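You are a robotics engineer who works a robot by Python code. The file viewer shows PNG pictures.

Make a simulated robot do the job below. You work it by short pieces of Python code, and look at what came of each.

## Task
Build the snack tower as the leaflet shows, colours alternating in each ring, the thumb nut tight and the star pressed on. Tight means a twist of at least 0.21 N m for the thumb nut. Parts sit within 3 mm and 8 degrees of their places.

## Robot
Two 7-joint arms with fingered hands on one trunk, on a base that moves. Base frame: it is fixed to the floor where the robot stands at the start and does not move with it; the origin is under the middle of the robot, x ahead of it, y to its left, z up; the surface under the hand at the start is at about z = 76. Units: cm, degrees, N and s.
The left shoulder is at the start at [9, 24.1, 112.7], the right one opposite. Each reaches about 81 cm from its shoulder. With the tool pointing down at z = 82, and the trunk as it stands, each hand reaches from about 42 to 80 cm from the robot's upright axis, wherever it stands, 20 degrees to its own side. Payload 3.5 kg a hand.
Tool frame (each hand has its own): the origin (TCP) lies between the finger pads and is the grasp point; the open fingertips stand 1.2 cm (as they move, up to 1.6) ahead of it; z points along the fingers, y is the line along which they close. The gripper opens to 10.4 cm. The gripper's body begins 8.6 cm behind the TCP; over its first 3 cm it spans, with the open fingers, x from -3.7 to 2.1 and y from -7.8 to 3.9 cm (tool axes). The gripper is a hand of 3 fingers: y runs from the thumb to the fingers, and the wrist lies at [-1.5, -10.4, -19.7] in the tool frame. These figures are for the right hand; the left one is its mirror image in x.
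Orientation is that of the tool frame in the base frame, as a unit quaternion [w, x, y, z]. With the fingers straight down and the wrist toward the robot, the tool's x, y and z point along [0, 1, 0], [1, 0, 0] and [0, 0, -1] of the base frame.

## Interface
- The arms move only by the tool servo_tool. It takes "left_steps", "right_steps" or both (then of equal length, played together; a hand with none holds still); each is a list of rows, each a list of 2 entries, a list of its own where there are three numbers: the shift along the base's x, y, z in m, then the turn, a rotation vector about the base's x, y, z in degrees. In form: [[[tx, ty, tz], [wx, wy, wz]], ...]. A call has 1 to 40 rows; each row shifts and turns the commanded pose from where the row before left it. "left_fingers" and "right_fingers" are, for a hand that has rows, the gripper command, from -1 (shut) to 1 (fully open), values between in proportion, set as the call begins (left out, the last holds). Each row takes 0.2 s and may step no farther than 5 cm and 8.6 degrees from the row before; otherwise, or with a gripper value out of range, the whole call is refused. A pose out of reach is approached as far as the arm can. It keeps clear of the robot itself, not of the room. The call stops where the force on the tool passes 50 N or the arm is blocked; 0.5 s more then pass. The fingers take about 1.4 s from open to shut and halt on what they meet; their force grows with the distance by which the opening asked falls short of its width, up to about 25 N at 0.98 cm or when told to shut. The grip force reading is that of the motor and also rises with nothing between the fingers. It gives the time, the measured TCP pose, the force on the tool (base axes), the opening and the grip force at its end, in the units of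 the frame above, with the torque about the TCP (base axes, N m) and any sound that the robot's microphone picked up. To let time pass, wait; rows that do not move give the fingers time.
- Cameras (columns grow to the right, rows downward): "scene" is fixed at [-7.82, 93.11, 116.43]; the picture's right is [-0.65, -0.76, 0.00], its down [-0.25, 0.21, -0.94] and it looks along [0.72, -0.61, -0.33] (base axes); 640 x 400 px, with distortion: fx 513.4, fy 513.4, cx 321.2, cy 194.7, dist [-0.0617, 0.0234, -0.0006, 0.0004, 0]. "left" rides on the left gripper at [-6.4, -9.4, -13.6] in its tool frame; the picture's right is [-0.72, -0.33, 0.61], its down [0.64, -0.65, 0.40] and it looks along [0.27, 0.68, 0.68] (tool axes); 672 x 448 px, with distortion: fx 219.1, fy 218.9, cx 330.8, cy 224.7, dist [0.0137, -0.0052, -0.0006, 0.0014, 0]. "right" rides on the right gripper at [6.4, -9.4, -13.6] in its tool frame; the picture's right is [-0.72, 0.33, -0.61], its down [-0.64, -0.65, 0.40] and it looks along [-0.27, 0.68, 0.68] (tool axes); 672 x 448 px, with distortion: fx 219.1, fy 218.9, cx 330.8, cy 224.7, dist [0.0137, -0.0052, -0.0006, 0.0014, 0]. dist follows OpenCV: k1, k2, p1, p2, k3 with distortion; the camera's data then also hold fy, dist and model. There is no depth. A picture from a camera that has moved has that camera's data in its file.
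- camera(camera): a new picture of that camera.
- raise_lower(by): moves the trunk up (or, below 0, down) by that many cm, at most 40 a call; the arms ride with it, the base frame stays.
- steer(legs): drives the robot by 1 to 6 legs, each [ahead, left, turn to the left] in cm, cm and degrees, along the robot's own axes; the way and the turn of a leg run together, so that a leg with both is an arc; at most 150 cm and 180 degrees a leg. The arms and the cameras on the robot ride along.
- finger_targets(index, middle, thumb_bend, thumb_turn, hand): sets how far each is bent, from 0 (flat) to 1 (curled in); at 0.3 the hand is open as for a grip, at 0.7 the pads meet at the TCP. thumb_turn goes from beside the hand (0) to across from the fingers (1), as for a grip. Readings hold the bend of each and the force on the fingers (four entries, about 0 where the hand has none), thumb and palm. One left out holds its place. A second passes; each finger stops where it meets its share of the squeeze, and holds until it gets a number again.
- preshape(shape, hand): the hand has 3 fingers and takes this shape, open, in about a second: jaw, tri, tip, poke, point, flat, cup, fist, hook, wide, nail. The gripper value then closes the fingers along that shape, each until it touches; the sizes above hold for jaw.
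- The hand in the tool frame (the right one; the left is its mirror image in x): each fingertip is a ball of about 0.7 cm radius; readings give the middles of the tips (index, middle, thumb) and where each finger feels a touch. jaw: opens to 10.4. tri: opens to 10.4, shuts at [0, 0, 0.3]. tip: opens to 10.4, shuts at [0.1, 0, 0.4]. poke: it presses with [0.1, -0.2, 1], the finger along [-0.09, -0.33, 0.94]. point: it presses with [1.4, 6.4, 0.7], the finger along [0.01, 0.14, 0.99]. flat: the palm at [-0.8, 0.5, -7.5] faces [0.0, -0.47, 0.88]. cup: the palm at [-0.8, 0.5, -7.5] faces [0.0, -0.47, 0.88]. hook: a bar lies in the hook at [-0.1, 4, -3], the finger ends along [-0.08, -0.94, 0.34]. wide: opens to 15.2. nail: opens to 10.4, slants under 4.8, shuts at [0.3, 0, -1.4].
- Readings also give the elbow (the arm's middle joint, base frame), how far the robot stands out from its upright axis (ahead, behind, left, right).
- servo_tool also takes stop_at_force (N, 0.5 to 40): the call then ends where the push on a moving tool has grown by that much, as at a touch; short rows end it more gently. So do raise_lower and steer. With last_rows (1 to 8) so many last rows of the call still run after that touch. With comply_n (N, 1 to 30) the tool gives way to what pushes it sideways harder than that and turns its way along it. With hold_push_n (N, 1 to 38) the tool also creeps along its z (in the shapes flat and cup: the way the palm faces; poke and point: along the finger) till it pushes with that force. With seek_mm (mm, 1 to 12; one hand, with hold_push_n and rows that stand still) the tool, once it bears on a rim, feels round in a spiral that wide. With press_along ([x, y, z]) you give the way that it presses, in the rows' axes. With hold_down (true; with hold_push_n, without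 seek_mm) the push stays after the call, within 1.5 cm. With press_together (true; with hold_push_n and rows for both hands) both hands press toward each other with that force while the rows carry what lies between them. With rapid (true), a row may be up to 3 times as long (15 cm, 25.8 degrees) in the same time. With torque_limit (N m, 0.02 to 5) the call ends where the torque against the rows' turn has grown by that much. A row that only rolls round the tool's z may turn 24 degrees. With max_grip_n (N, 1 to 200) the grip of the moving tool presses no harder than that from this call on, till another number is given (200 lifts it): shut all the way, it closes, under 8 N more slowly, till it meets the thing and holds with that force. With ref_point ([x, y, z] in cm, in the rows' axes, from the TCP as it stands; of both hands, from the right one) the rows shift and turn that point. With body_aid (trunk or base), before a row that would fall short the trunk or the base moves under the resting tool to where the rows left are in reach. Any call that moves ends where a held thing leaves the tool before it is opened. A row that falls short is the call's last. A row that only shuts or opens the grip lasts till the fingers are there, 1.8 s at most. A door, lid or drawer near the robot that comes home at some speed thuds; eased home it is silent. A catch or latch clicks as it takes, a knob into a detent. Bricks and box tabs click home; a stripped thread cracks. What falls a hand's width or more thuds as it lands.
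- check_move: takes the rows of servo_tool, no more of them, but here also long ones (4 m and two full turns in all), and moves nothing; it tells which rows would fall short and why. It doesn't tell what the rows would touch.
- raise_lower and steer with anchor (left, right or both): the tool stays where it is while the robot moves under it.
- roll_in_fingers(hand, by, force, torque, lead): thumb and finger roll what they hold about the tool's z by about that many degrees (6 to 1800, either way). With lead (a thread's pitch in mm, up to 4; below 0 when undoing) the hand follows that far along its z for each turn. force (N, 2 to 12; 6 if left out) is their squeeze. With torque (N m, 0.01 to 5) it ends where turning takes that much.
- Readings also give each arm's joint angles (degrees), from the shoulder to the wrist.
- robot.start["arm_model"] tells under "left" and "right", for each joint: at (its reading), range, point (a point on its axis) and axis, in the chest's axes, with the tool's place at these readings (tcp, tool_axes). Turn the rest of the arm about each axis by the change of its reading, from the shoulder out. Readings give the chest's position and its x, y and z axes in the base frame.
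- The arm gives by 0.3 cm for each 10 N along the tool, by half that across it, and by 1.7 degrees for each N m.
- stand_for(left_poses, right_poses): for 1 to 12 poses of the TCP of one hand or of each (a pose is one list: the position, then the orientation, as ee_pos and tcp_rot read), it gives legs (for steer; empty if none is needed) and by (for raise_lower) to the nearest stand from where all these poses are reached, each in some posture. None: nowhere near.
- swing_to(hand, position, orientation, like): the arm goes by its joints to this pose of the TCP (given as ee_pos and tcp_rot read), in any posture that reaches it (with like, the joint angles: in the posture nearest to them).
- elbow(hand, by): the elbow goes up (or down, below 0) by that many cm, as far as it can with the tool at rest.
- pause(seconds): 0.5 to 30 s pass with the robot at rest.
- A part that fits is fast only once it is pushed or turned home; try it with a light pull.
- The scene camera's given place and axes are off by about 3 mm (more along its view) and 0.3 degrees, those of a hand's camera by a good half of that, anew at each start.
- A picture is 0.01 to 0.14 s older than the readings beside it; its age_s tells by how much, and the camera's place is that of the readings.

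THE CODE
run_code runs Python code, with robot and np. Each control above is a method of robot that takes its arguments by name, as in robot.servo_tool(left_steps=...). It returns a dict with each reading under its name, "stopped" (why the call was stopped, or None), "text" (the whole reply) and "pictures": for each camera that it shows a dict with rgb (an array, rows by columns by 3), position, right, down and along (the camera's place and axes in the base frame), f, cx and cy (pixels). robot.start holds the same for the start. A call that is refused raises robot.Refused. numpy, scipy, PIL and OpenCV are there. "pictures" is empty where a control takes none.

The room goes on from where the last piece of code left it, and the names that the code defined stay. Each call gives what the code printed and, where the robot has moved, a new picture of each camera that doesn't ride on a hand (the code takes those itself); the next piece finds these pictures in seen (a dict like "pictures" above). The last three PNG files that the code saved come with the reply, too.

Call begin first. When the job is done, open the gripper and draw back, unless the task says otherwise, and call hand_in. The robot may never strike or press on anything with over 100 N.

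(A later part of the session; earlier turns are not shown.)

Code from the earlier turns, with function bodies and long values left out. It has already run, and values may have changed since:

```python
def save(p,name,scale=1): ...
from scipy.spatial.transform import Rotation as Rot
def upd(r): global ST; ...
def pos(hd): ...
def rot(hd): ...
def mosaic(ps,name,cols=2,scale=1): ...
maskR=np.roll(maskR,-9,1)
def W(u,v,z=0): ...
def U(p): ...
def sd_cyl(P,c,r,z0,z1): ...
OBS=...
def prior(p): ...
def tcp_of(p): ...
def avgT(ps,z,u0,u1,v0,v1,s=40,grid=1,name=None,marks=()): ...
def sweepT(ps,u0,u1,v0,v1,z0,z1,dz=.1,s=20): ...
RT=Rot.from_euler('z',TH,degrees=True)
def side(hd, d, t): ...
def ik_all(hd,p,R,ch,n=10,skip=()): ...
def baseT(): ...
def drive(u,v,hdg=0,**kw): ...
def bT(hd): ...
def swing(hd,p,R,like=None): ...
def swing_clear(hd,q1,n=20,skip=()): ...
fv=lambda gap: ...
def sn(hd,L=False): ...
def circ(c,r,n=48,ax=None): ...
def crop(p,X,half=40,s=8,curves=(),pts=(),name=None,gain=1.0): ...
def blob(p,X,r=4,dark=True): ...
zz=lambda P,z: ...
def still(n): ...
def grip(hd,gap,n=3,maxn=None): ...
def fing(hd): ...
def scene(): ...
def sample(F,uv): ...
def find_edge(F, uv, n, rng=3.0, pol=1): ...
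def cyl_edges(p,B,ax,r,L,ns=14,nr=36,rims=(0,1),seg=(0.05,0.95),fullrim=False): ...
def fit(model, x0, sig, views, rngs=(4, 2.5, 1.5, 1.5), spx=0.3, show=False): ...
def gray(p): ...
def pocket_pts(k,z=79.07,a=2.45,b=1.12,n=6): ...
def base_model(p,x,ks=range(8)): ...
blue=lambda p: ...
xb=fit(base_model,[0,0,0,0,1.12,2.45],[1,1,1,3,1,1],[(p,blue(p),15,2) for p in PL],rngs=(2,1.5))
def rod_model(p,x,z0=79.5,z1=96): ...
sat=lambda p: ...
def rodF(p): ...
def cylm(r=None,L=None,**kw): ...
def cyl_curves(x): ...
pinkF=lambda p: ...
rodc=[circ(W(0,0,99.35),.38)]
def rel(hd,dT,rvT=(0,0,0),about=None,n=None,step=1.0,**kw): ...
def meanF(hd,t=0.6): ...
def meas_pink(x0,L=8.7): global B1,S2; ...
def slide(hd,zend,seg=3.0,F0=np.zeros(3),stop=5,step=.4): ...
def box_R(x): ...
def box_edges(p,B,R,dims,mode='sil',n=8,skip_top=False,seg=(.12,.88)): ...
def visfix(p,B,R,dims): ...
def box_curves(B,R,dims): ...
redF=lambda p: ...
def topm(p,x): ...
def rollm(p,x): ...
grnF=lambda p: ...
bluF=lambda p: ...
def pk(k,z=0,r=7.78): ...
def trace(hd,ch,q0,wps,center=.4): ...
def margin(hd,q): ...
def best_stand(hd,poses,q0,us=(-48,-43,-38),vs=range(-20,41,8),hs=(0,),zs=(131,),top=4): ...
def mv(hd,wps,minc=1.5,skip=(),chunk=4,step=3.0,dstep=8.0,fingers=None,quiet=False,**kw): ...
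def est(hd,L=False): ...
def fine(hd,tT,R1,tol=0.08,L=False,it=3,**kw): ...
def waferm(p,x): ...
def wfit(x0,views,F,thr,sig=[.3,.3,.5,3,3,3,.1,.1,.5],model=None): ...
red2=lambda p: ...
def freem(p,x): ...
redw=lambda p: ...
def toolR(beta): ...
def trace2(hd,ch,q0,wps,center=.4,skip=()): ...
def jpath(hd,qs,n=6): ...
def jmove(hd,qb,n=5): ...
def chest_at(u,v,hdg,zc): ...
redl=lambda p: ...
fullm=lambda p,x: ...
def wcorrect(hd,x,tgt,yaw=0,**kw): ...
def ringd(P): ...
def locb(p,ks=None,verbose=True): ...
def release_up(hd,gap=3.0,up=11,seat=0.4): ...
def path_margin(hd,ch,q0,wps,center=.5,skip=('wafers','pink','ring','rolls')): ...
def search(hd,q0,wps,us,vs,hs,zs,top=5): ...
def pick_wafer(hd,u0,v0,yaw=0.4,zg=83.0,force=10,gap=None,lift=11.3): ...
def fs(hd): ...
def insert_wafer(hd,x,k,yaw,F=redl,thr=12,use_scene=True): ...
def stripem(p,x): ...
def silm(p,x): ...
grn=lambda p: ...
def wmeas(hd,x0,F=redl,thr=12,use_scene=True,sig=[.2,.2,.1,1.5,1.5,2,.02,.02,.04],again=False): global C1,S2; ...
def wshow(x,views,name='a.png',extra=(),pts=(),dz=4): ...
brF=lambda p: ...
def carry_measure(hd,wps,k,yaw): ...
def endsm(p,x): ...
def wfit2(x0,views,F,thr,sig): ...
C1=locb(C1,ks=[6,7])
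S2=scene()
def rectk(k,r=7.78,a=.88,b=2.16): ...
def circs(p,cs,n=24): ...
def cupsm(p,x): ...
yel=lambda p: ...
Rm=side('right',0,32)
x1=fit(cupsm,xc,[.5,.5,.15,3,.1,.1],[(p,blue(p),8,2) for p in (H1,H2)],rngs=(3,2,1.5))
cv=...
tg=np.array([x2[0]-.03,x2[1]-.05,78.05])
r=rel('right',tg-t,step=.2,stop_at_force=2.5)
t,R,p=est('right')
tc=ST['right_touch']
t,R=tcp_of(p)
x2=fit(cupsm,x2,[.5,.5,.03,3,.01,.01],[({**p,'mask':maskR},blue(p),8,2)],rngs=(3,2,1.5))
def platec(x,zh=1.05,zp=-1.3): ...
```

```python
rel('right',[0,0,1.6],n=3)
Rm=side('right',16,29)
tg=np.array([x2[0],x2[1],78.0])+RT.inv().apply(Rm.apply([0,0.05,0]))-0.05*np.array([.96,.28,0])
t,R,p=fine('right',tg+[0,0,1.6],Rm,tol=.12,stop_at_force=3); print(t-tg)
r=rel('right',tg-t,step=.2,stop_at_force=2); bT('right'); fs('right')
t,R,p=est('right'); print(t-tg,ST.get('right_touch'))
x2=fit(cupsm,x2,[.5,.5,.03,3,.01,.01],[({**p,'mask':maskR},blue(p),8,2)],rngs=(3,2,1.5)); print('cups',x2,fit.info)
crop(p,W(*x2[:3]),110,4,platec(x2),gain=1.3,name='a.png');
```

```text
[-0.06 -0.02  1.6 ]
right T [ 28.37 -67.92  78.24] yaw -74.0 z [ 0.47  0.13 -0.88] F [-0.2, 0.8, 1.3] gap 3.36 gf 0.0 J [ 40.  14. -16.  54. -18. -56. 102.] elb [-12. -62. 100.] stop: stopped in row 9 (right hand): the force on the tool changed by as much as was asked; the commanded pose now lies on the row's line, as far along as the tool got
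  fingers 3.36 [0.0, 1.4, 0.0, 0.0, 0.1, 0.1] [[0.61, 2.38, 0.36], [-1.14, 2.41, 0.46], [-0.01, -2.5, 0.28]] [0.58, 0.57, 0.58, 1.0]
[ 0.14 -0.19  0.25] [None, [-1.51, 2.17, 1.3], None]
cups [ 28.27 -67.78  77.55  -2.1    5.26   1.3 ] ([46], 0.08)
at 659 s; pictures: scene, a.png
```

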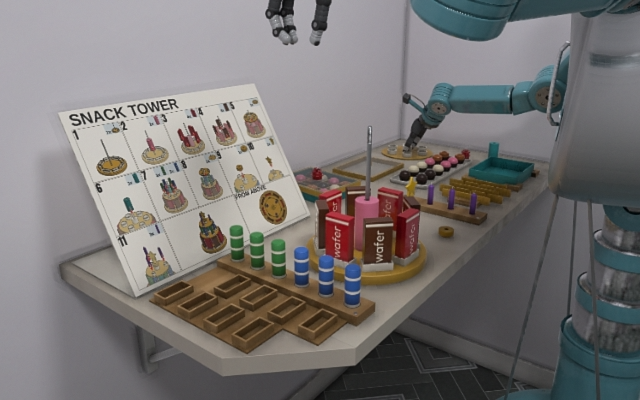

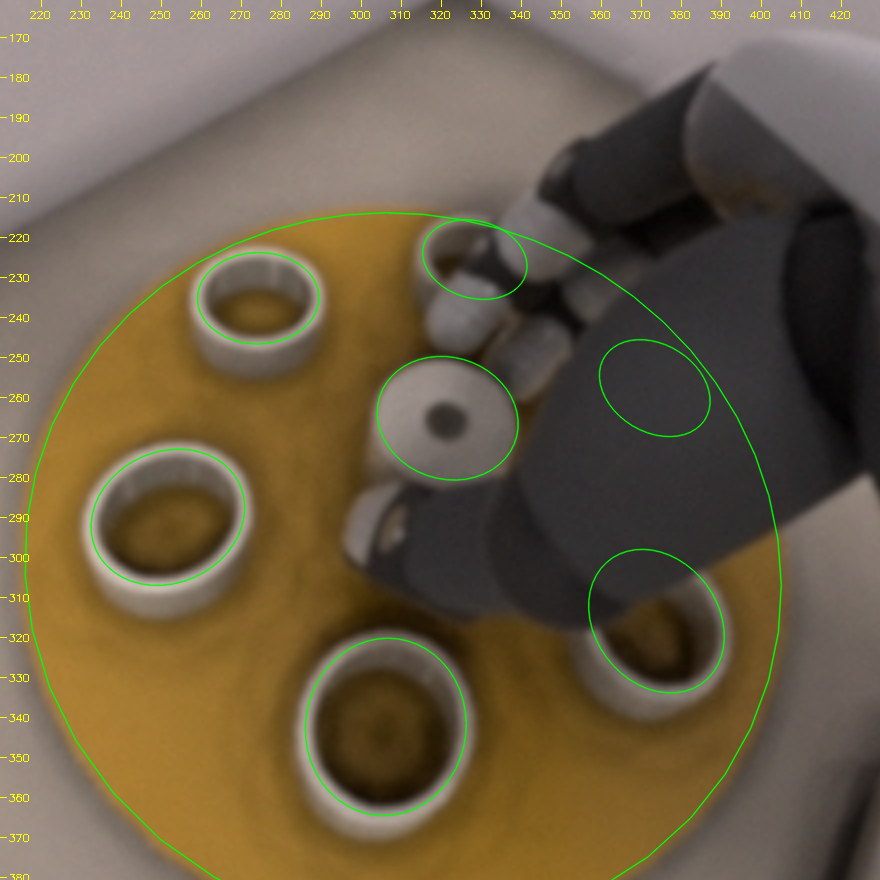

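```python
rel('right',[0,0,.5],n=1)
Rm=side('right',14,25)
tg=np.array([x2[0],x2[1],78.27])+RT.inv().apply(Rm.apply([0,0.05,0]))-0.02*np.array([.96,.28,0])
t,R,p=fine('right',tg+[0,0,.35],Rm,tol=.1,stop_at_force=2.5); print(t-tg)
r=rel('right',tg-t,step=.12,stop_at_force=2); t,R,p=est('right'); print(t-tg,r['stopped']); fs('right')
grip('right',None,n=6,maxn=12); fing('right'); print(meanF('right'))
p=sn('right'); x3=fit(cupsm,x2,[.5,.5,.1,3,.01,.01],[({**p,'mask':maskR},blue(p),8,2)],rngs=(3,2,1.5)); print('cups',x3,fit.info)
crop(p,W(*x2[:3]),110,4,platec(x3),gain=1.3,name='a.png');
```

```text
[-0.05  0.06  0.56]
[ 0.03  0.07 -0.11] stopped in row 5 (right hand): the force on the tool changed by as much as was asked; the commanded pose now lies on the row's line, as far along as the tool got
  fingers 3.35 [0.1, 0.7, 0.1, 0.0, 0.0, 0.1] [[0.61, 2.38, 0.36], [-1.05, 2.47, 0.42], [-0.01, -2.5, 0.28]] [0.58, 0.56, 0.58, 1.0]
{'force': [-0.1, -0.1, -0.2], 'mean force': [-0.18, 0.15, 0.97], 'ft_torque': [-0.01, -0.02, -0.01], 'finger_gap': 1.94, 'gripper_force': 8.8, 'bend': [0.63, 0.64, 0.61, 1.0], 'finger forces': [5.8, 1.9, 0.1, 0.0, 8.1, 0.0], 'fingertips': [[0.56, 1.58, 0.37], [-1.09, 1.51, 0.4], [0.01, -1.94, 0.33]], 'touch': [[0.49, 1.12, 0.46], [-0.81, 1.06, 0.5], [-0.03, -1.49, 0.29]]}
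[-0.03  0.11  0.41]
cups [ 28.25 -67.68  77.56  -1.95   5.26   1.3 ] ([47], 0.07)
at 668 s; pictures: scene, a.png
```

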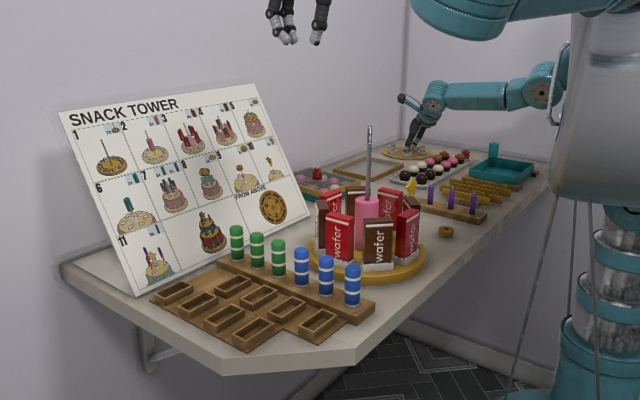

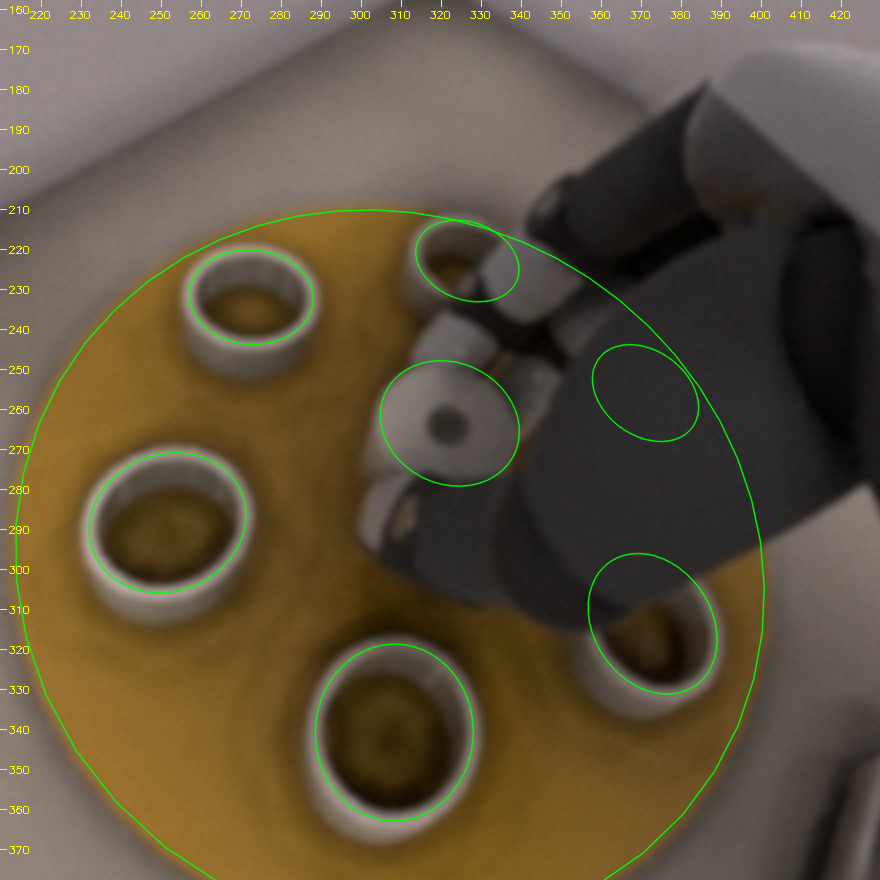

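```python
def plateR(x): return RT*Rot.from_rotvec([-x[4],x[3],0],degrees=True)*Rot.from_euler('z',x[5],degrees=True)
# plate pose x: centre of its underside, tilt u, tilt v, yaw
ZC=1.82; ZH=2.85; ZP=0.6
def cups6(p,x):
    X,Tn,O=circs(p,[(np.array([5.25*np.cos(np.radians(60*k)),5.25*np.sin(np.radians(60*k)),ZC]),1.3) for k in range(6)],16); R=plateR(x)
    return W(*x[:3])+R.apply(X),R.apply(Tn),R.apply(O)
def disc6(p,x,r=7.8,h=ZP): return cyl_edges(p,W(*x[:3]),plateR(x).apply([0,0,1]),r,h,ns=0,nr=80)
def plate_curves(x):
    R=plateR(x); B=W(*x[:3]); f=lambda c,r:B+R.apply(circ(c,r))
    return [f([5.25*np.cos(np.radians(60*k)),5.25*np.sin(np.radians(60*k)),ZC],1.3) for k in range(6)]+[f([0,0,ZH],1.39),f([0,0,ZH],.42),f([0,0,0],7.8),f([0,0,ZP],7.8)]
def plate_in_hand(p,x0):
    x=fit(cups6,x0,[.4,.4,.4,4,4,3],[({**p,'mask':maskR},blue(p),8,2)],rngs=(4,2.5,1.5,1.5)); t,R=tcp_of(p)
    print('plate',x,fit.info,'rel tcp',x[:3]-U(t)); return x
xm=plate_in_hand(p,[x3[0],x3[1],75.72,0,0,x3[3]])
r=rel('right',[0,0,1.5],step=.25); print(meanF('right',1)); fs('right')
p=sn('right'); xm=plate_in_hand(p,xm+[0,0,1.5,0,0,0])
upd(robot.pause(seconds=3)); p=sn('right'); xm=plate_in_hand(p,xm); fs('right')
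crop(p,W(*xm[:3]),110,4,plate_curves(xm),gain=1.3,name='a.png');
```

```text
plate [ 28.24 -67.65  75.77   0.02  -0.27  -1.9 ] ([46], 0.07) rel tcp [-0.06  0.11 -2.38]
[-0.28  0.25 -0.66]
  fingers 1.83 [8.5, 2.5, 0.1, 0.0, 11.1, 0.1] [[0.65, 1.48, 0.39], [-1.09, 1.51, 0.4], [-0.06, -1.92, 0.3]] [0.64, 0.64, 0.62, 1.0]
plate [ 28.26 -67.55  77.35  -1.25  -0.8   -1.63] ([46], 0.06) rel tcp [ 0.09  0.15 -2.37]
plate [ 28.26 -67.55  77.36  -1.25  -0.79  -1.62] ([46], 0.07) rel tcp [ 0.09  0.16 -2.37]
  fingers 1.84 [9.1, 2.1, 0.0, 0.0, 11.5, 0.0] [[0.65, 1.48, 0.39], [-1.09, 1.51, 0.4], [0.06, -1.95, 0.27]] [0.63, 0.64, 0.61, 1.0]
at 675 s; pictures: scene, a.png
```

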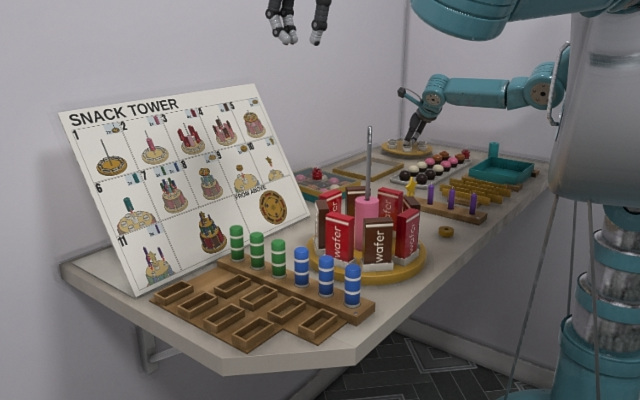

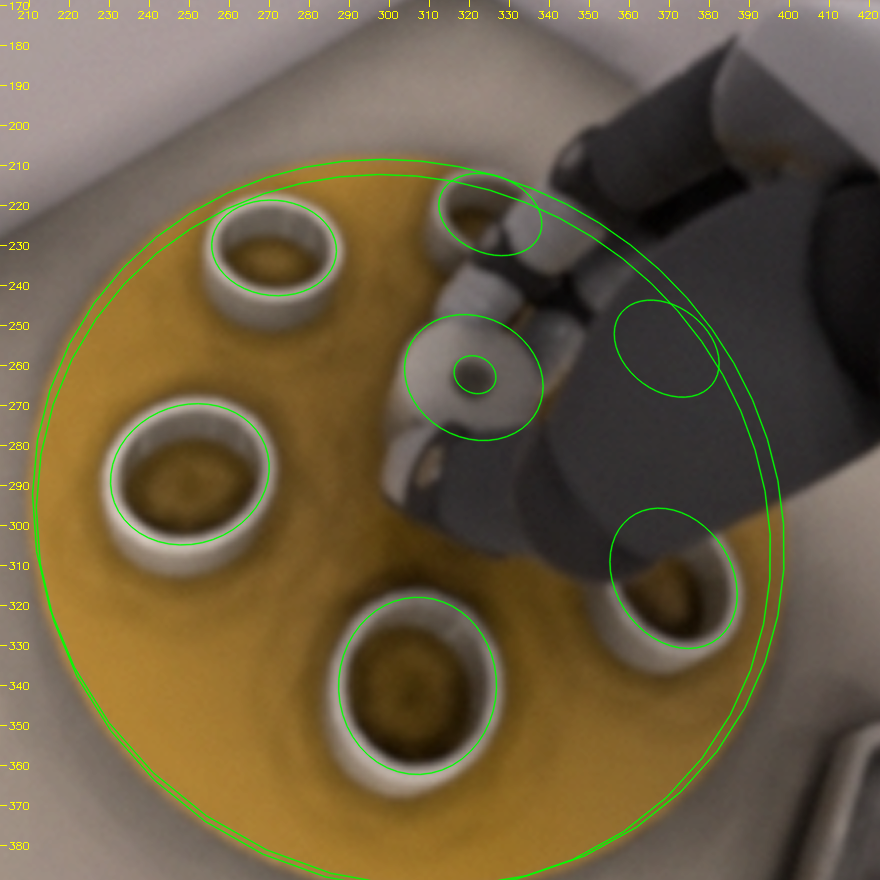

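```python
def plate_chk(x):
    p=sn('right'); t,R=tcp_of(p); x=plate_in_hand(p,np.r_[U(t)+[.08,.12,-2.37],x[3:]]); fs('right'); return x,p
ok=mv('right',[(pos('right')+[0,0,6],None),(W(17,-56,88),None)],step=1.5,chunk=8,skip=('low',)); xm,p=plate_chk(xm)
if ok:
    r=upd(robot.raise_lower(by=8)); bT('right')
    if not r['stopped']:
        r=drive(-53,-2,0); bT('right'); xm,p=plate_chk(xm)
```

```text
right T [ 17.   -56.22  87.72] yaw -75.8 z [ 0.41  0.1  -0.91] F [0.6, 0.1, -1.4] gap 1.79 gf 12.0 J [ 26.  12. -23. 103. -23. -98. 100.] elb [-19. -60.  96.] stop: None
   worst (6.1, 'table', 'f1')
plate [ 17.03 -56.04  85.37  -1.95  -0.66  -1.81] ([46], 0.09) rel tcp [ 0.06  0.14 -2.42]
  fingers 1.79 [8.9, 3.1, 0.1, 0.0, 11.3, 0.0] [[0.6, 1.49, 0.37], [-1.09, 1.51, 0.4], [0.05, -2.03, 0.31]] [0.64, 0.64, 0.61, 1.0]
right T [ 17.1  -56.18  95.86] yaw -76.4 z [ 0.41  0.1  -0.9 ] F [0.0, 0.8, 0.2] gap 1.83 gf 11.7 J [ 26.  12. -24.  99. -21. -98. 101.] elb [-18. -60. 104.] stop: None
base [-53.01  -3.12   0.35] None [55.9, 24.0, 59.4, 35.4]
right T [  1.1  -28.19  95.84] yaw -76.6 z [ 0.41  0.1  -0.9 ] F [-0.8, 0.2, -0.8] gap 1.83 gf 12.2 J [ 26.  12. -24.  99. -21. -98. 101.] elb [-35. -32. 104.] stop: None
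plate [  1.06 -28.    93.5   -1.99  -1.61  -2.51] ([45], 0.05) rel tcp [ 0.03  0.15 -2.43]
  fingers 1.83 [9.6, 2.0, 0.0, 0.0, 11.6, 0.0] [[0.6, 1.49, 0.37], [-1.12, 1.45, 0.42], [0.05, -2.03, 0.31]] [0.63, 0.64, 0.61, 1.0]
at 684 s; pictures: scene
```

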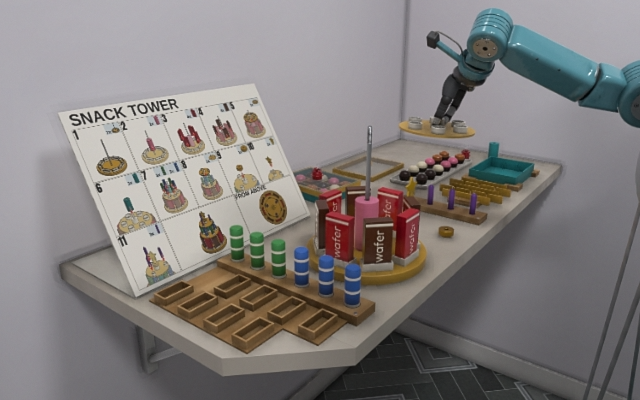

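```python
ok=mv('right',[(W(1,-27,104.3),None)],step=1.5,chunk=8)
if ok:
    r=drive(-54,23.5,0); bT('right')
    def plate_meas(x):
        global C1,S2
        C1=sn('right',True); C1['mask']=maskR; S2=scene(); t,R=tcp_of(C1); x0=np.r_[U(t)+[.03,.15,-2.42],x[3:]]
        xa=fit(cups6,x0,[.3,.3,.2,3,3,3],[(C1,blue(C1),8,2)],rngs=(3,2,1.5,1.5)); print('hand cam',xa,fit.info,'tcp',U(t))
        x=fit(cups6,xa,[.3,.3,.2,3,3,3],[(C1,blue(C1),8,2),(S2,yel(S2),12,1,disc6)],rngs=(2,1.5,1.5)); print('both',x,fit.info)
        mosaic([crop(C1,W(*x[:3]),110,3,plate_curves(x)+rodc,gain=1.2),crop(S2,W(*x[:3]),55,6,plate_curves(x)+rodc)],'a.png'); return x
    xm=plate_meas(xm); fs('right')
```

```text
right T [  1.05 -26.81 104.46] yaw -76.6 z [ 0.41  0.1  -0.9 ] F [-0.3, 1.0, -1.5] gap 1.73 gf 12.5 J [  34.   10.  -24.  106.  -21. -111.   94.] elb [-31. -31. 106.] stop: None
   worst (15.0, 'candles', 'f1')
base [-54.03  24.     0.35] None [56.0, 24.0, 59.5, 34.2]
right T [  0.03   0.51 104.37] yaw -76.5 z [ 0.41  0.1  -0.9 ] F [-0.1, -0.6, -0.1] gap 1.83 gf 11.7 J [  34.   10.  -24.  106.  -21. -111.   94.] elb [-32.  -4. 106.] stop: None
loc n 304 med 0.37 corr [-0.08 -0.01  0.03  0.1   0.04 -0.03]
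hand cam [  0.27   0.68 101.94  -2.8   -2.08  -2.54] ([46], 0.06) tcp [  0.11   0.53 104.33]
both [  0.26   0.67 101.96  -2.61  -1.75  -2.62] ([46, 22], 0.11)
  fingers 1.83 [9.8, 1.6, 0.0, 0.1, 11.7, 0.0] [[0.58, 1.63, 0.4], [-1.13, 1.42, 0.36], [0.19, -1.91, 0.27]] [0.63, 0.64, 0.61, 1.0]
at 689 s; pictures: scene, a.png
```

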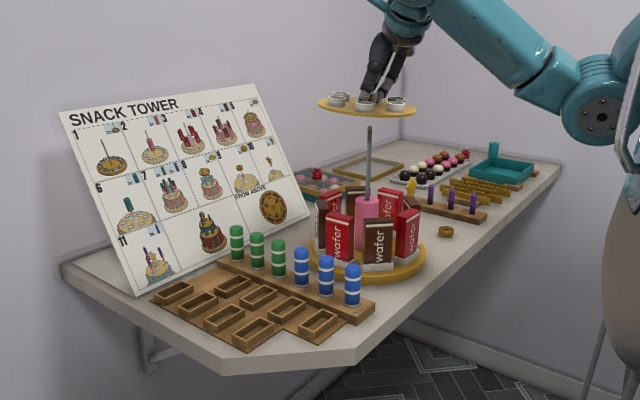

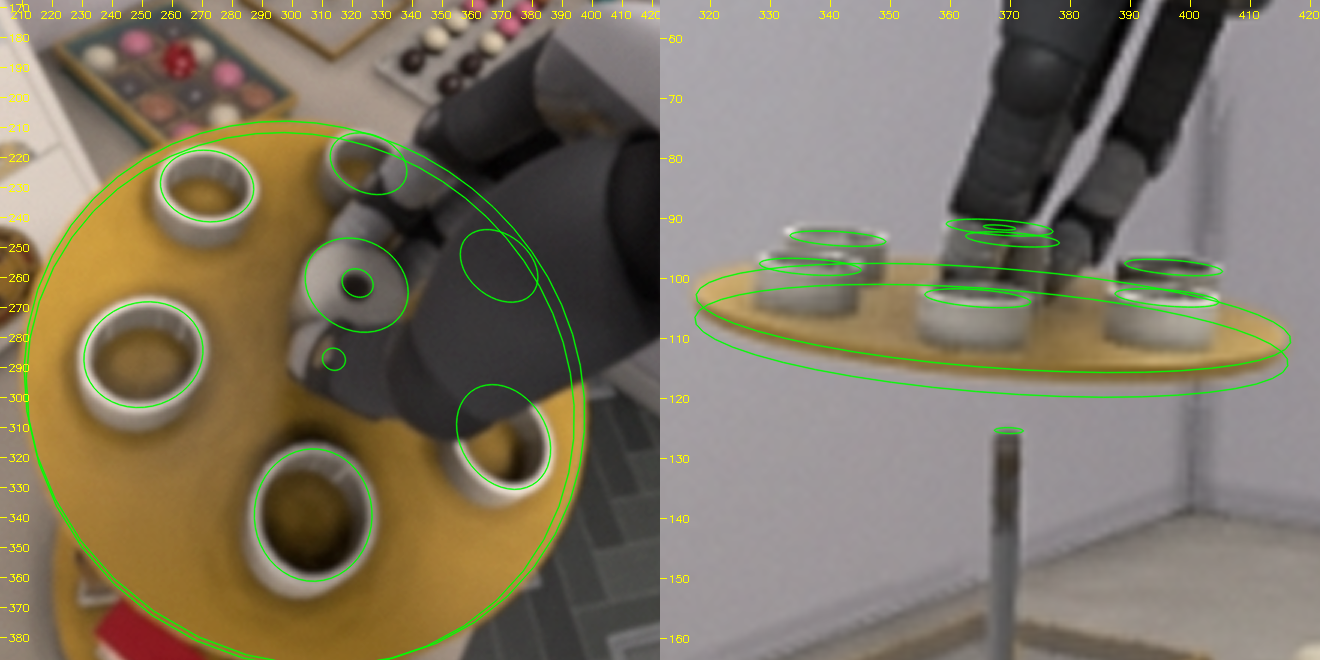

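```python
ZC,ZH,ZP=1.52,2.55,0.3; xm[2]+=.3
def disc6(p,x,r=7.8): return cyl_edges(p,W(*x[:3]),plateR(x).apply([0,0,1]),r,ZP,ns=0,nr=80)
def plate_meas(x):
    global C1,S2
    C1=sn('right',True); C1['mask']=maskR; S2=scene(); t,R=tcp_of(C1); x0=np.r_[U(t)+[0,.08,-2.1],x[3:]]
    xa=fit(cups6,x0,[.3,.3,.2,3,3,3],[(C1,blue(C1),8,2)],rngs=(3,2,1.5,1.5)); print('hand cam',xa,fit.info,'tcp',U(t))
    x=fit(cups6,xa,[.3,.3,.2,3,3,3],[(C1,blue(C1),8,2),(S2,yel(S2),12,1,disc6)],rngs=(2,1.5,1.5)); print('both',x,fit.info)
    mosaic([crop(C1,W(*x[:3]),110,3,plate_curves(x)+rodc,gain=1.2),crop(S2,W(*x[:3]),55,6,plate_curves(x)+rodc)],'a.png'); return x
def pcorrect(hd,x,z,yaw=True,**kw): return rel(hd,[-x[0],-.02-x[1],z-x[2]],[x[4],-x[3],-x[5] if yaw else 0],about=W(*x[:3]),step=.5,**kw)
r=pcorrect('right',xm,100.0,stop_at_force=3); bT('right')
xm=plate_meas(np.zeros(6)); fs('right')
```

```text
right T [ -0.2   -0.16 102.08] yaw -73.9 z [ 0.37  0.09 -0.93] F [-0.4, -0.1, 0.5] gap 1.79 gf 12.5 J [  32.   11.  -24.  104.  -20. -108.   92.] elb [-33.  -4. 106.] stop: None
loc n 298 med 0.40 corr [-0.12 -0.    0.09  0.04  0.04 -0.01]
hand cam [-0.09 -0.08 99.91 -0.29 -0.06  0.3 ] ([46], 0.06) tcp [ -0.13  -0.14 102.03]
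both [-0.11 -0.05 99.98 -0.09 -0.07  0.35] ([46, 63], 0.11)
  fingers 1.79 [9.3, 1.6, 0.0, 0.0, 11.1, 0.0] [[0.58, 1.63, 0.4], [-1.13, 1.42, 0.36], [0.19, -1.91, 0.27]] [0.63, 0.64, 0.61, 1.0]
at 691 s; pictures: scene, a.png
```

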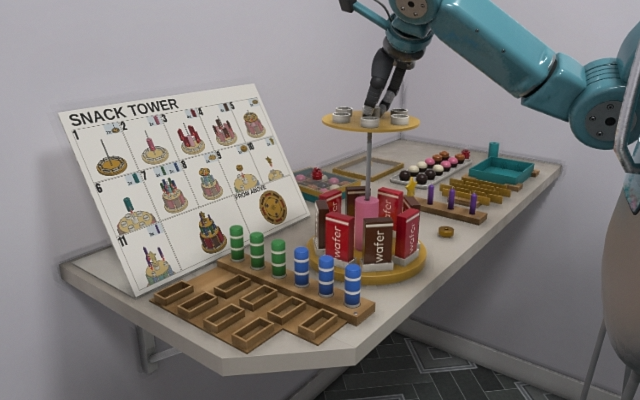

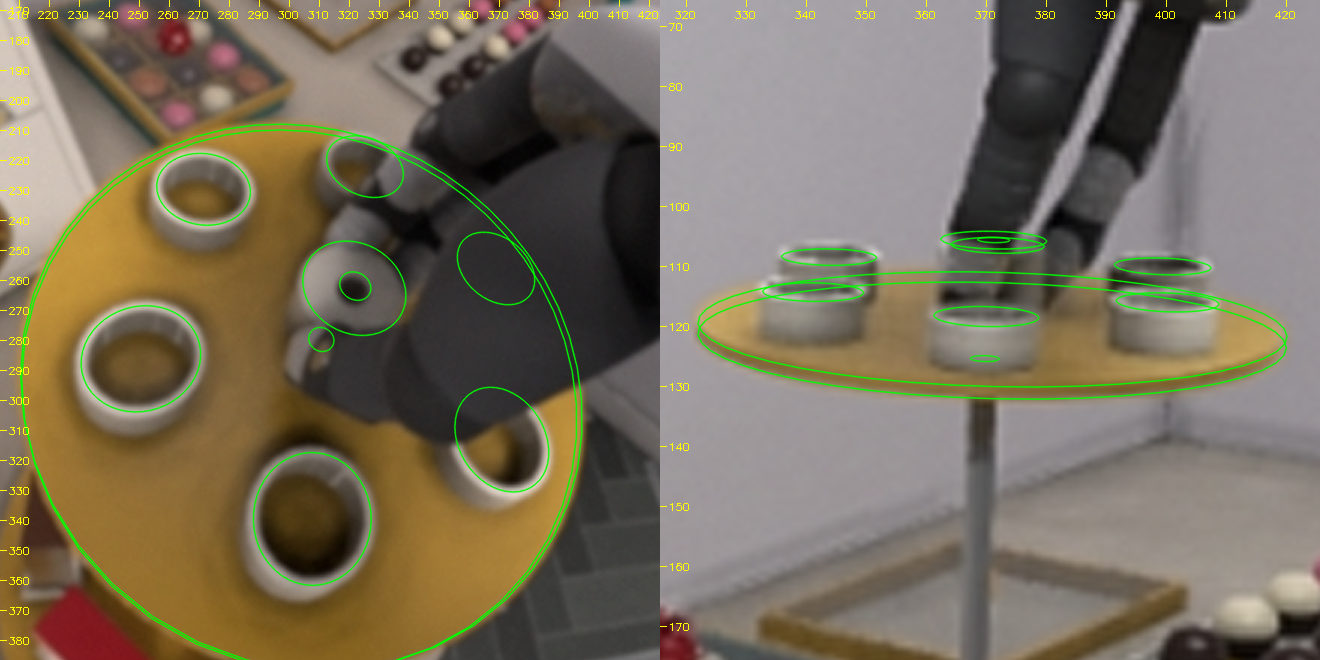

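```python
F0=meanF('right',.8)
rel('right',[.08,.02,-.3],n=2); print(U(pos('right')))
r=rel('right',[0,0,-1.8],step=.1,stop_at_force=2); bT('right'); print(meanF('right')-F0,ST['right_ft_torque'])
xm=plate_meas(np.zeros(6)); fs('right')
```

```text
[ -0.26  -0.03 101.72]
right T [  0.01  -0.03 100.02] yaw -73.9 z [ 0.37  0.09 -0.93] F [-0.9, -2.0, -0.2] gap 1.78 gf 12.2 J [  31.   11.  -25.  102.  -21. -105.   94.] elb [-34.  -4. 105.] stop: None
[-1.43 -1.61  0.53] [-0.02, 0.03, -0.01]
loc n 294 med 0.38 corr [-0.09 -0.    0.06  0.02  0.07 -0.01]
hand cam [ 0.05 -0.03 97.9   0.61  0.77  2.22] ([47], 0.05) tcp [  0.08  -0.04 100.04]
both [ 0.03 -0.01 97.97  0.87  0.72  2.27] ([47, 62], 0.14)
  fingers 1.78 [9.2, 2.9, 0.0, 0.0, 10.4, 0.1] [[0.58, 1.63, 0.4], [-1.13, 1.42, 0.36], [0.01, -1.94, 0.3]] [0.63, 0.64, 0.62, 1.0]
at 697 s; pictures: scene, a.png
```

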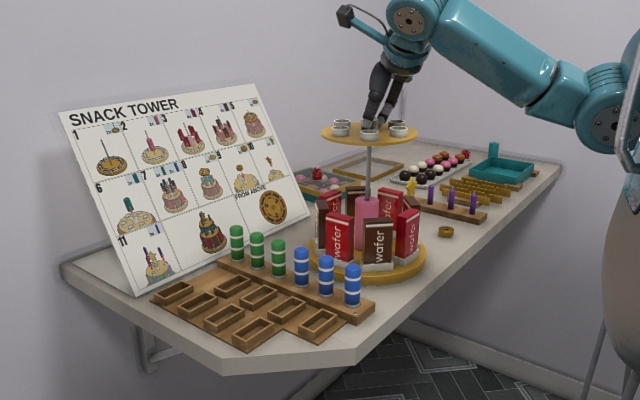

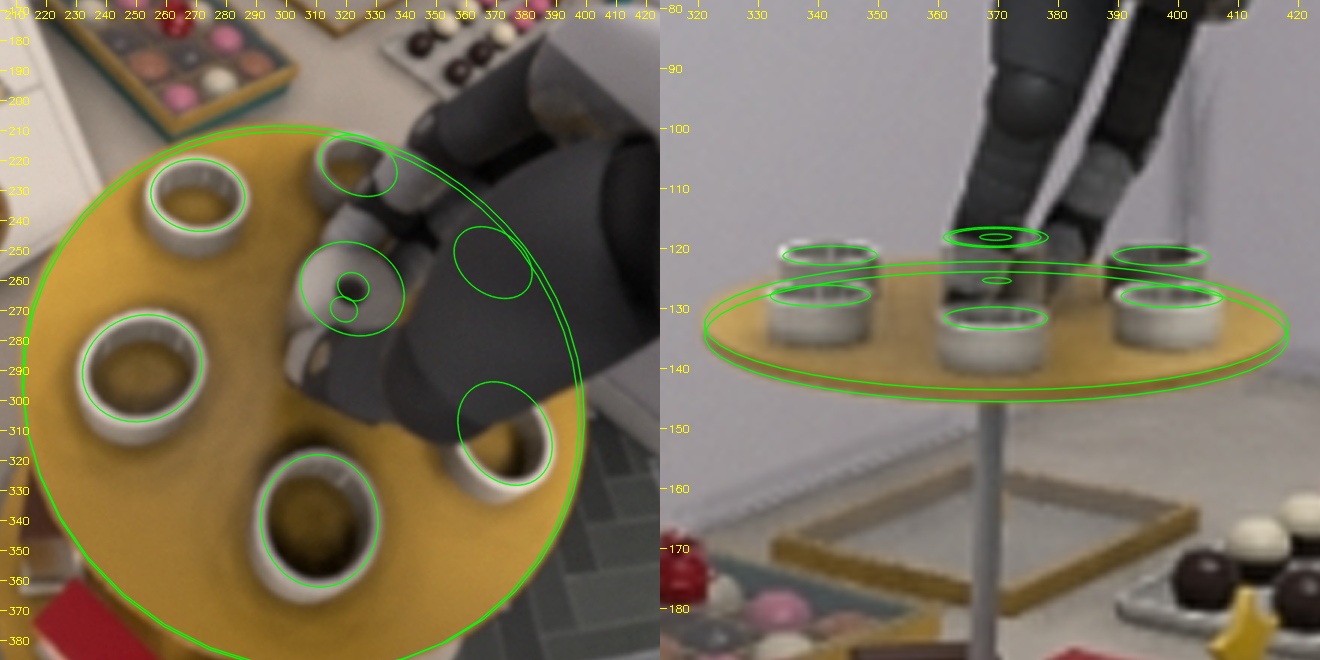

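```python
rel('right',[-.07,-.07,-.3],n=1,tail=1)
r=slide('right',96.5,seg=1.8,F0=F0,stop=4)
ax=RT.inv().apply(rot('right').apply([0,1,0])); 
r=rel('right',[0,0,-.3],ax*3.5,about=W(0,0,pos('right')[2]-.6),n=4,stop_at_force=4); print(meanF('right')-F0,ST['right_ft_torque']); bT('right')
r=slide('right',93.5,seg=1.5,F0=F0,stop=4)
xm=plate_meas(np.r_[0,0,0,0,0,2]); fs('right'); save(C1,'b.png',1.6)
```

```text
[-0.17 -0.1  98.01] [0.16 0.14 0.44] [-0.02, 0.0, 0.0] None (12.1, 'pink', 'f1')
[-0.22 -0.21 96.42] [-0.41 -0.31  0.71] [-0.02, 0.03, 0.0] None (10.5, 'pink', 'f1')
[-1.26 -0.03  0.09] [0.01, 0.03, 0.02]
right T [-0.16 -0.17 96.08] yaw -74.0 z [ 0.42  0.11 -0.9 ] F [-0.7, -0.3, 0.3] gap 1.78 gf 12.2 J [ 25.  12. -25. 100. -22. -96. 100.] elb [-36.  -5. 104.] stop: None
[-0.11 -0.21 94.6 ] [-0.81 -1.2   0.45] [0.02, 0.02, -0.01] None (8.7, 'pink', 'f1')
[-0.2  -0.12 93.64] [-0.73 -0.39  0.32] [-0.01, 0.03, 0.01] None (7.7, 'pink', 'f1')
loc n 288 med 0.42 corr [-0.03 -0.05  0.1  -0.01  0.06  0.01]
hand cam [ 0.06 -0.05 91.44 -2.58 -0.37  0.87] ([46], 0.03) tcp [-0.09 -0.18 93.54]
both [ 0.05 -0.03 91.48 -2.55 -0.47  0.91] ([46, 57], 0.12)
  fingers 1.78 [9.9, 2.6, 0.0, 0.1, 11.5, 0.0] [[0.64, 1.47, 0.37], [-1.06, 1.3, 0.37], [0.11, -2.04, 0.26]] [0.63, 0.64, 0.61, 1.0]
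at 708 s; pictures: scene, a.png, b.png
```

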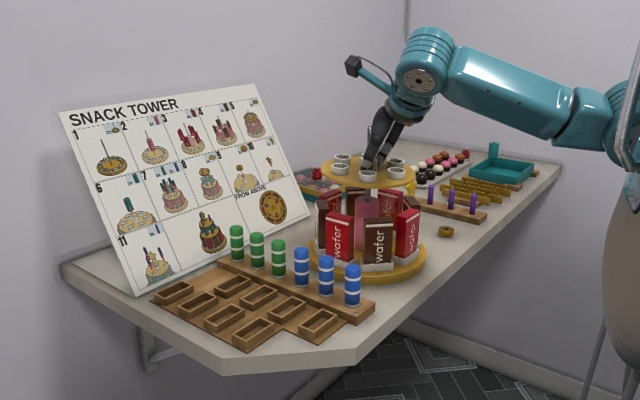

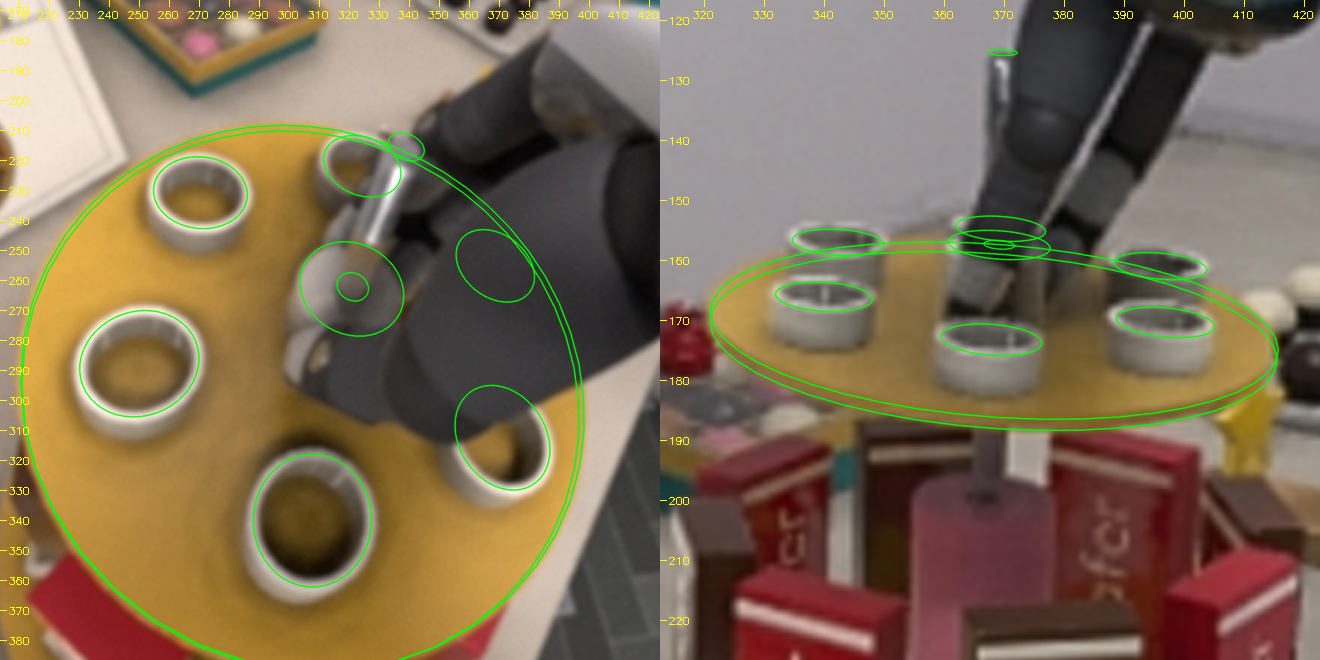

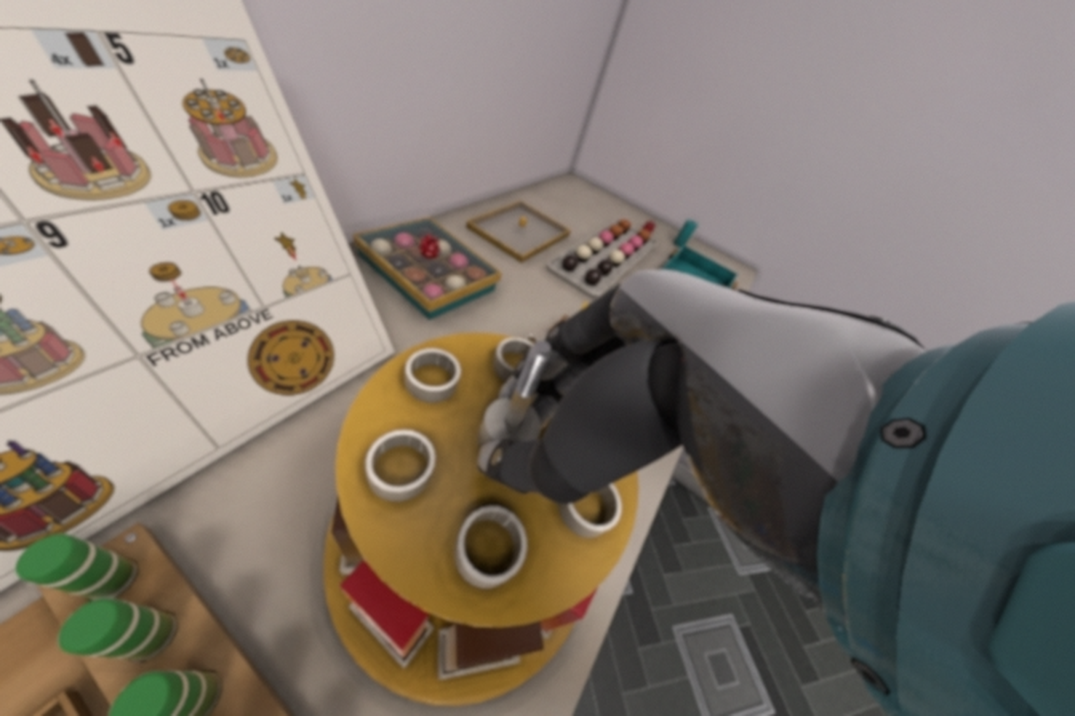

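```python
r=slide('right',89.8,seg=1.3,F0=F0,stop=3.5,step=.3); fs('right')
if not r['stopped']:
    r=rel('right',[0,0,-.2],-ax*1.5,about=W(0,0,pos('right')[2]-.6),n=3,stop_at_force=3); print(meanF('right')-F0,r['stopped']); fs('right')
    r=rel('right',[0,0,-1.3],step=.1,stop_at_force=2); bT('right'); print(meanF('right')-F0,ST['right_ft_torque'])
xm=plate_meas(np.r_[0,0,0,-1,0,1]); fs('right'); save(C1,'b.png',1.6)
```

```text
[-0.17 -0.32 92.17] [2.04 1.98 1.13] [-0.03, 0.0, 0.03] None (6.3, 'pink', 'f1')
[-0.12 -0.21 90.98] [-0.57  0.11  0.7 ] [0.0, -0.01, -0.01] None (5.1, 'pink', 'f1')
[-0.01 -0.18 89.62] [-1.79  1.38  0.63] [0.01, 0.06, -0.03] None (3.7, 'pink', 'f1')
  fingers 1.85 [10.0, 2.8, 0.0, 0.0, 11.2, 0.1] [[0.52, 1.52, 0.39], [-1.1, 1.38, 0.38], [0.04, -2.02, 0.33]] [0.64, 0.64, 0.62, 1.0]
[-0.34  0.07  0.52] None
  fingers 1.83 [10.0, 2.4, 0.0, 0.0, 11.4, 0.0] [[0.52, 1.52, 0.39], [-1.06, 1.54, 0.36], [0.04, -2.02, 0.33]] [0.64, 0.64, 0.61, 1.0]
right T [-0.04 -0.27 88.66] yaw -74.1 z [ 0.4   0.1  -0.91] F [0.2, 0.7, 1.4] gap 1.86 gf 11.7 J [ 23.  12. -28.  89. -22. -86. 108.] elb [-37.  -5. 103.] stop: stopped in row 11 (right hand): the force on the tool changed by as much as was asked; the commanded pose now lies on the row's line, as far along as the tool got
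[-0.56  0.16  1.49] [0.01, 0.0, 0.0]
loc n 172 med 0.56 corr [-0.05 -0.09  0.05  0.08  0.01 -0.02]
hand cam [ 0.04 -0.1  86.62 -0.27  0.41  0.78] ([47], 0.05) tcp [ 0.03 -0.18 88.73]
both [ 0.03 -0.09 86.64 -0.38  0.17  0.86] ([47, 41], 0.13)
  fingers 1.86 [9.4, 2.4, 0.0, 0.1, 11.5, 0.0] [[0.6, 1.49, 0.38], [-1.09, 1.47, 0.39], [0.04, -2.02, 0.33]] [0.64, 0.64, 0.61, 1.0]
at 721 s; pictures: scene, a.png, b.png
```

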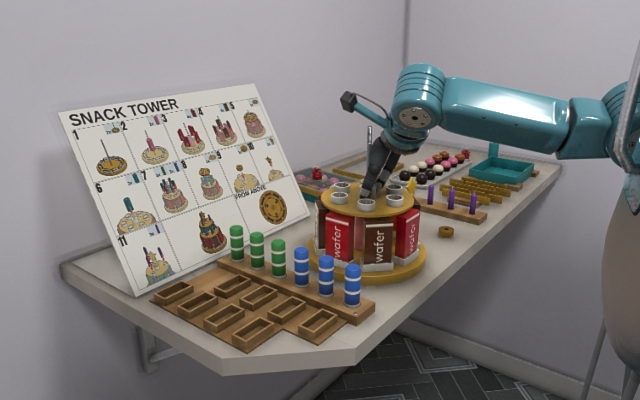

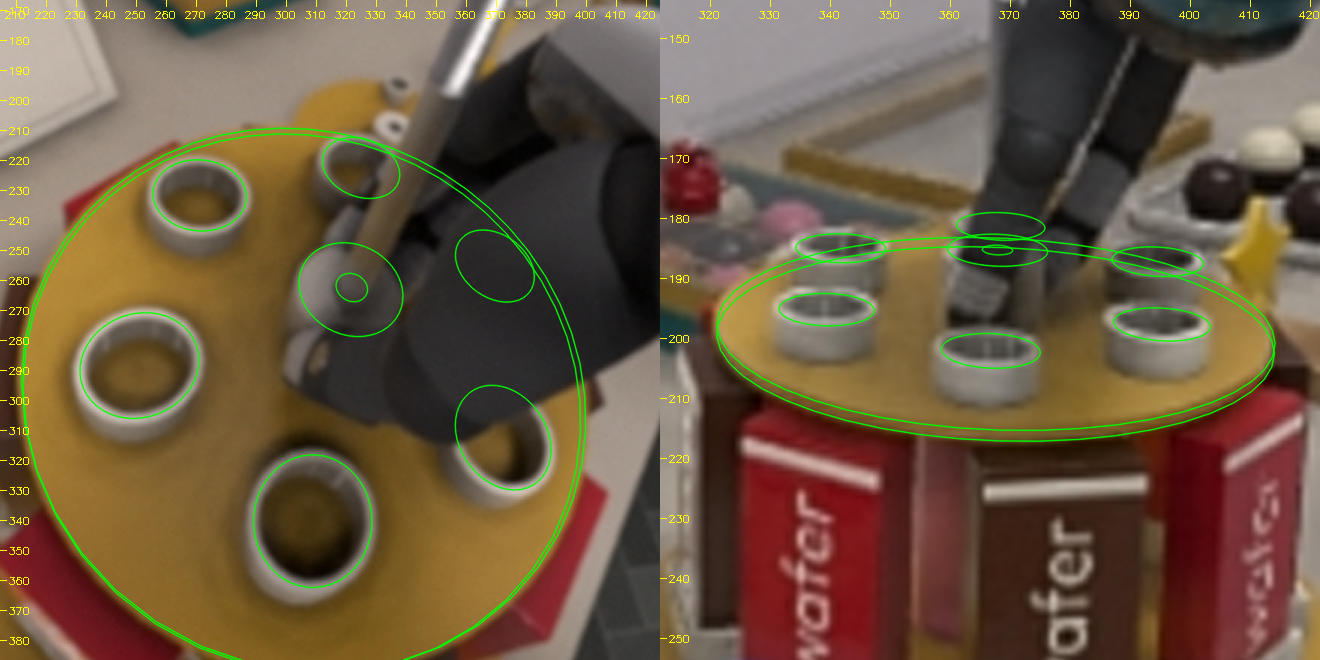

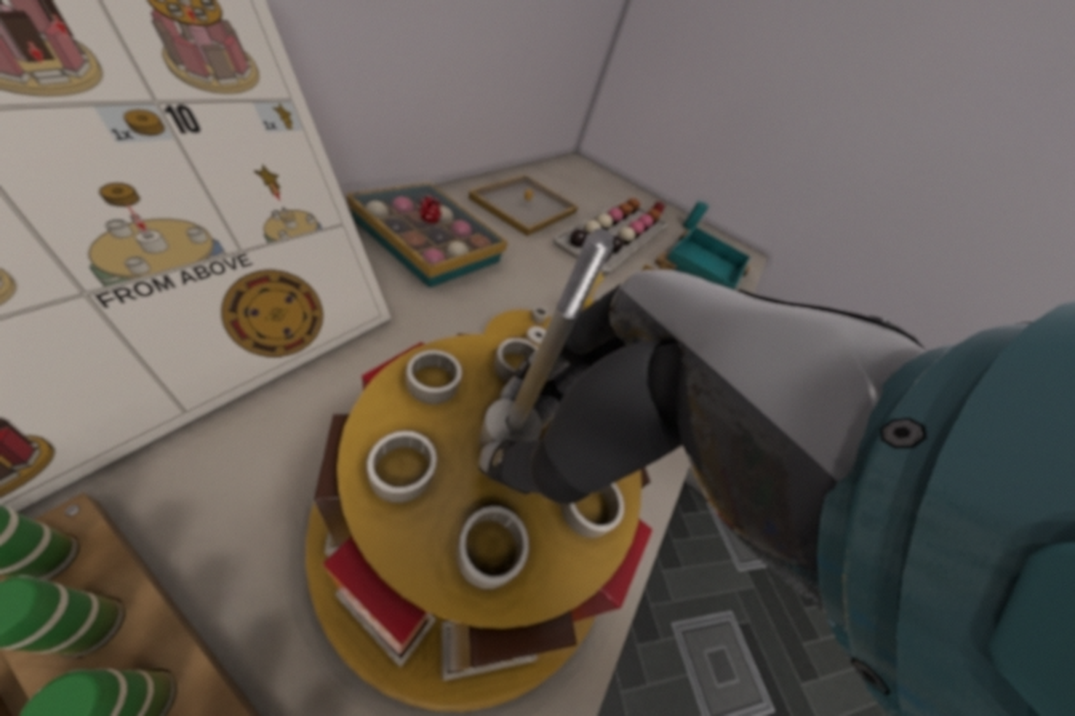

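```python
grip('right',3.2,n=4); fs('right')
zd=RT.inv().apply(rot('right').apply([0,0,1]))
r=rel('right',[0,0,.4],n=1); r=rel('right',-2.2*zd,step=.4,stop_at_force=2.5); bT('right')
if not r['stopped']:
    r=rel('right',-7*zd+[-1.5,0,0],step=1,stop_at_force=3); bT('right')
    OBS['mid']=lambda P:sd_cyl(P,[0,0],7.8,86.6,88.2)
    mv('right',(W(-4,-6,104),side('right',0,35)),minc=.5,skip=('rod',))
    C1=sn('right',True); C1['mask']=maskR; S2=scene()
    xm=fit(cups6,[0,0,86.63,0,0,1],[.3,.3,.2,3,3,3],[(C1,blue(C1),8,2),(S2,yel(S2),12,1,disc6)],rngs=(3,2,1.5,1.5)); print(xm,fit.info)
    mosaic([crop(C1,W(*xm[:3]),82,4,plate_curves(xm),gain=1.2),crop(S2,W(0,0,85),82,4,plate_curves(xm),pts=base_model(None,xb)[0])],'a.png')
```

```text
fingers 3.1 [0.1, 0.0, 0.0, 0.1, 0.0, 0.1] [[0.58, 2.27, 0.38], [-1.09, 2.3, 0.43], [-0.05, -2.49, 0.3]] [0.58, 0.58, 0.58, 1.0]
right T [-0.9  -0.56 91.05] yaw -74.0 z [ 0.41  0.1  -0.91] F [0.4, -0.4, 0.5] gap 3.1 gf 0.1 J [ 22.  13. -27.  95. -22. -91. 105.] elb [-38.  -5. 103.] stop: None
right T [-5.33 -1.12 97.47] yaw -74.2 z [ 0.4   0.09 -0.91] F [0.0, -0.4, -0.2] gap 3.1 gf 0.1 J [  19.   16.  -26.  114.  -21. -105.   99.] elb [-39.  -7. 103.] stop: None
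right T [ -3.88  -5.95 104.27] yaw -89.7 z [ 0.57  0.01 -0.82] F [0.1, -0.6, -0.1] gap 3.1 gf 0.1 J [  23.   14.  -18.  117.  -28. -110.  103.] elb [-37.  -6. 104.] stop: None
   worst (12.1, 'mid', 'f1')
loc n 211 med 0.34 corr [-0.04 -0.05  0.06  0.09  0.03  0.02]
[ 0.03 -0.03 86.6   0.58 -0.23  1.36] ([73, 40], 0.14)
at 730 s; pictures: scene, a.png
```

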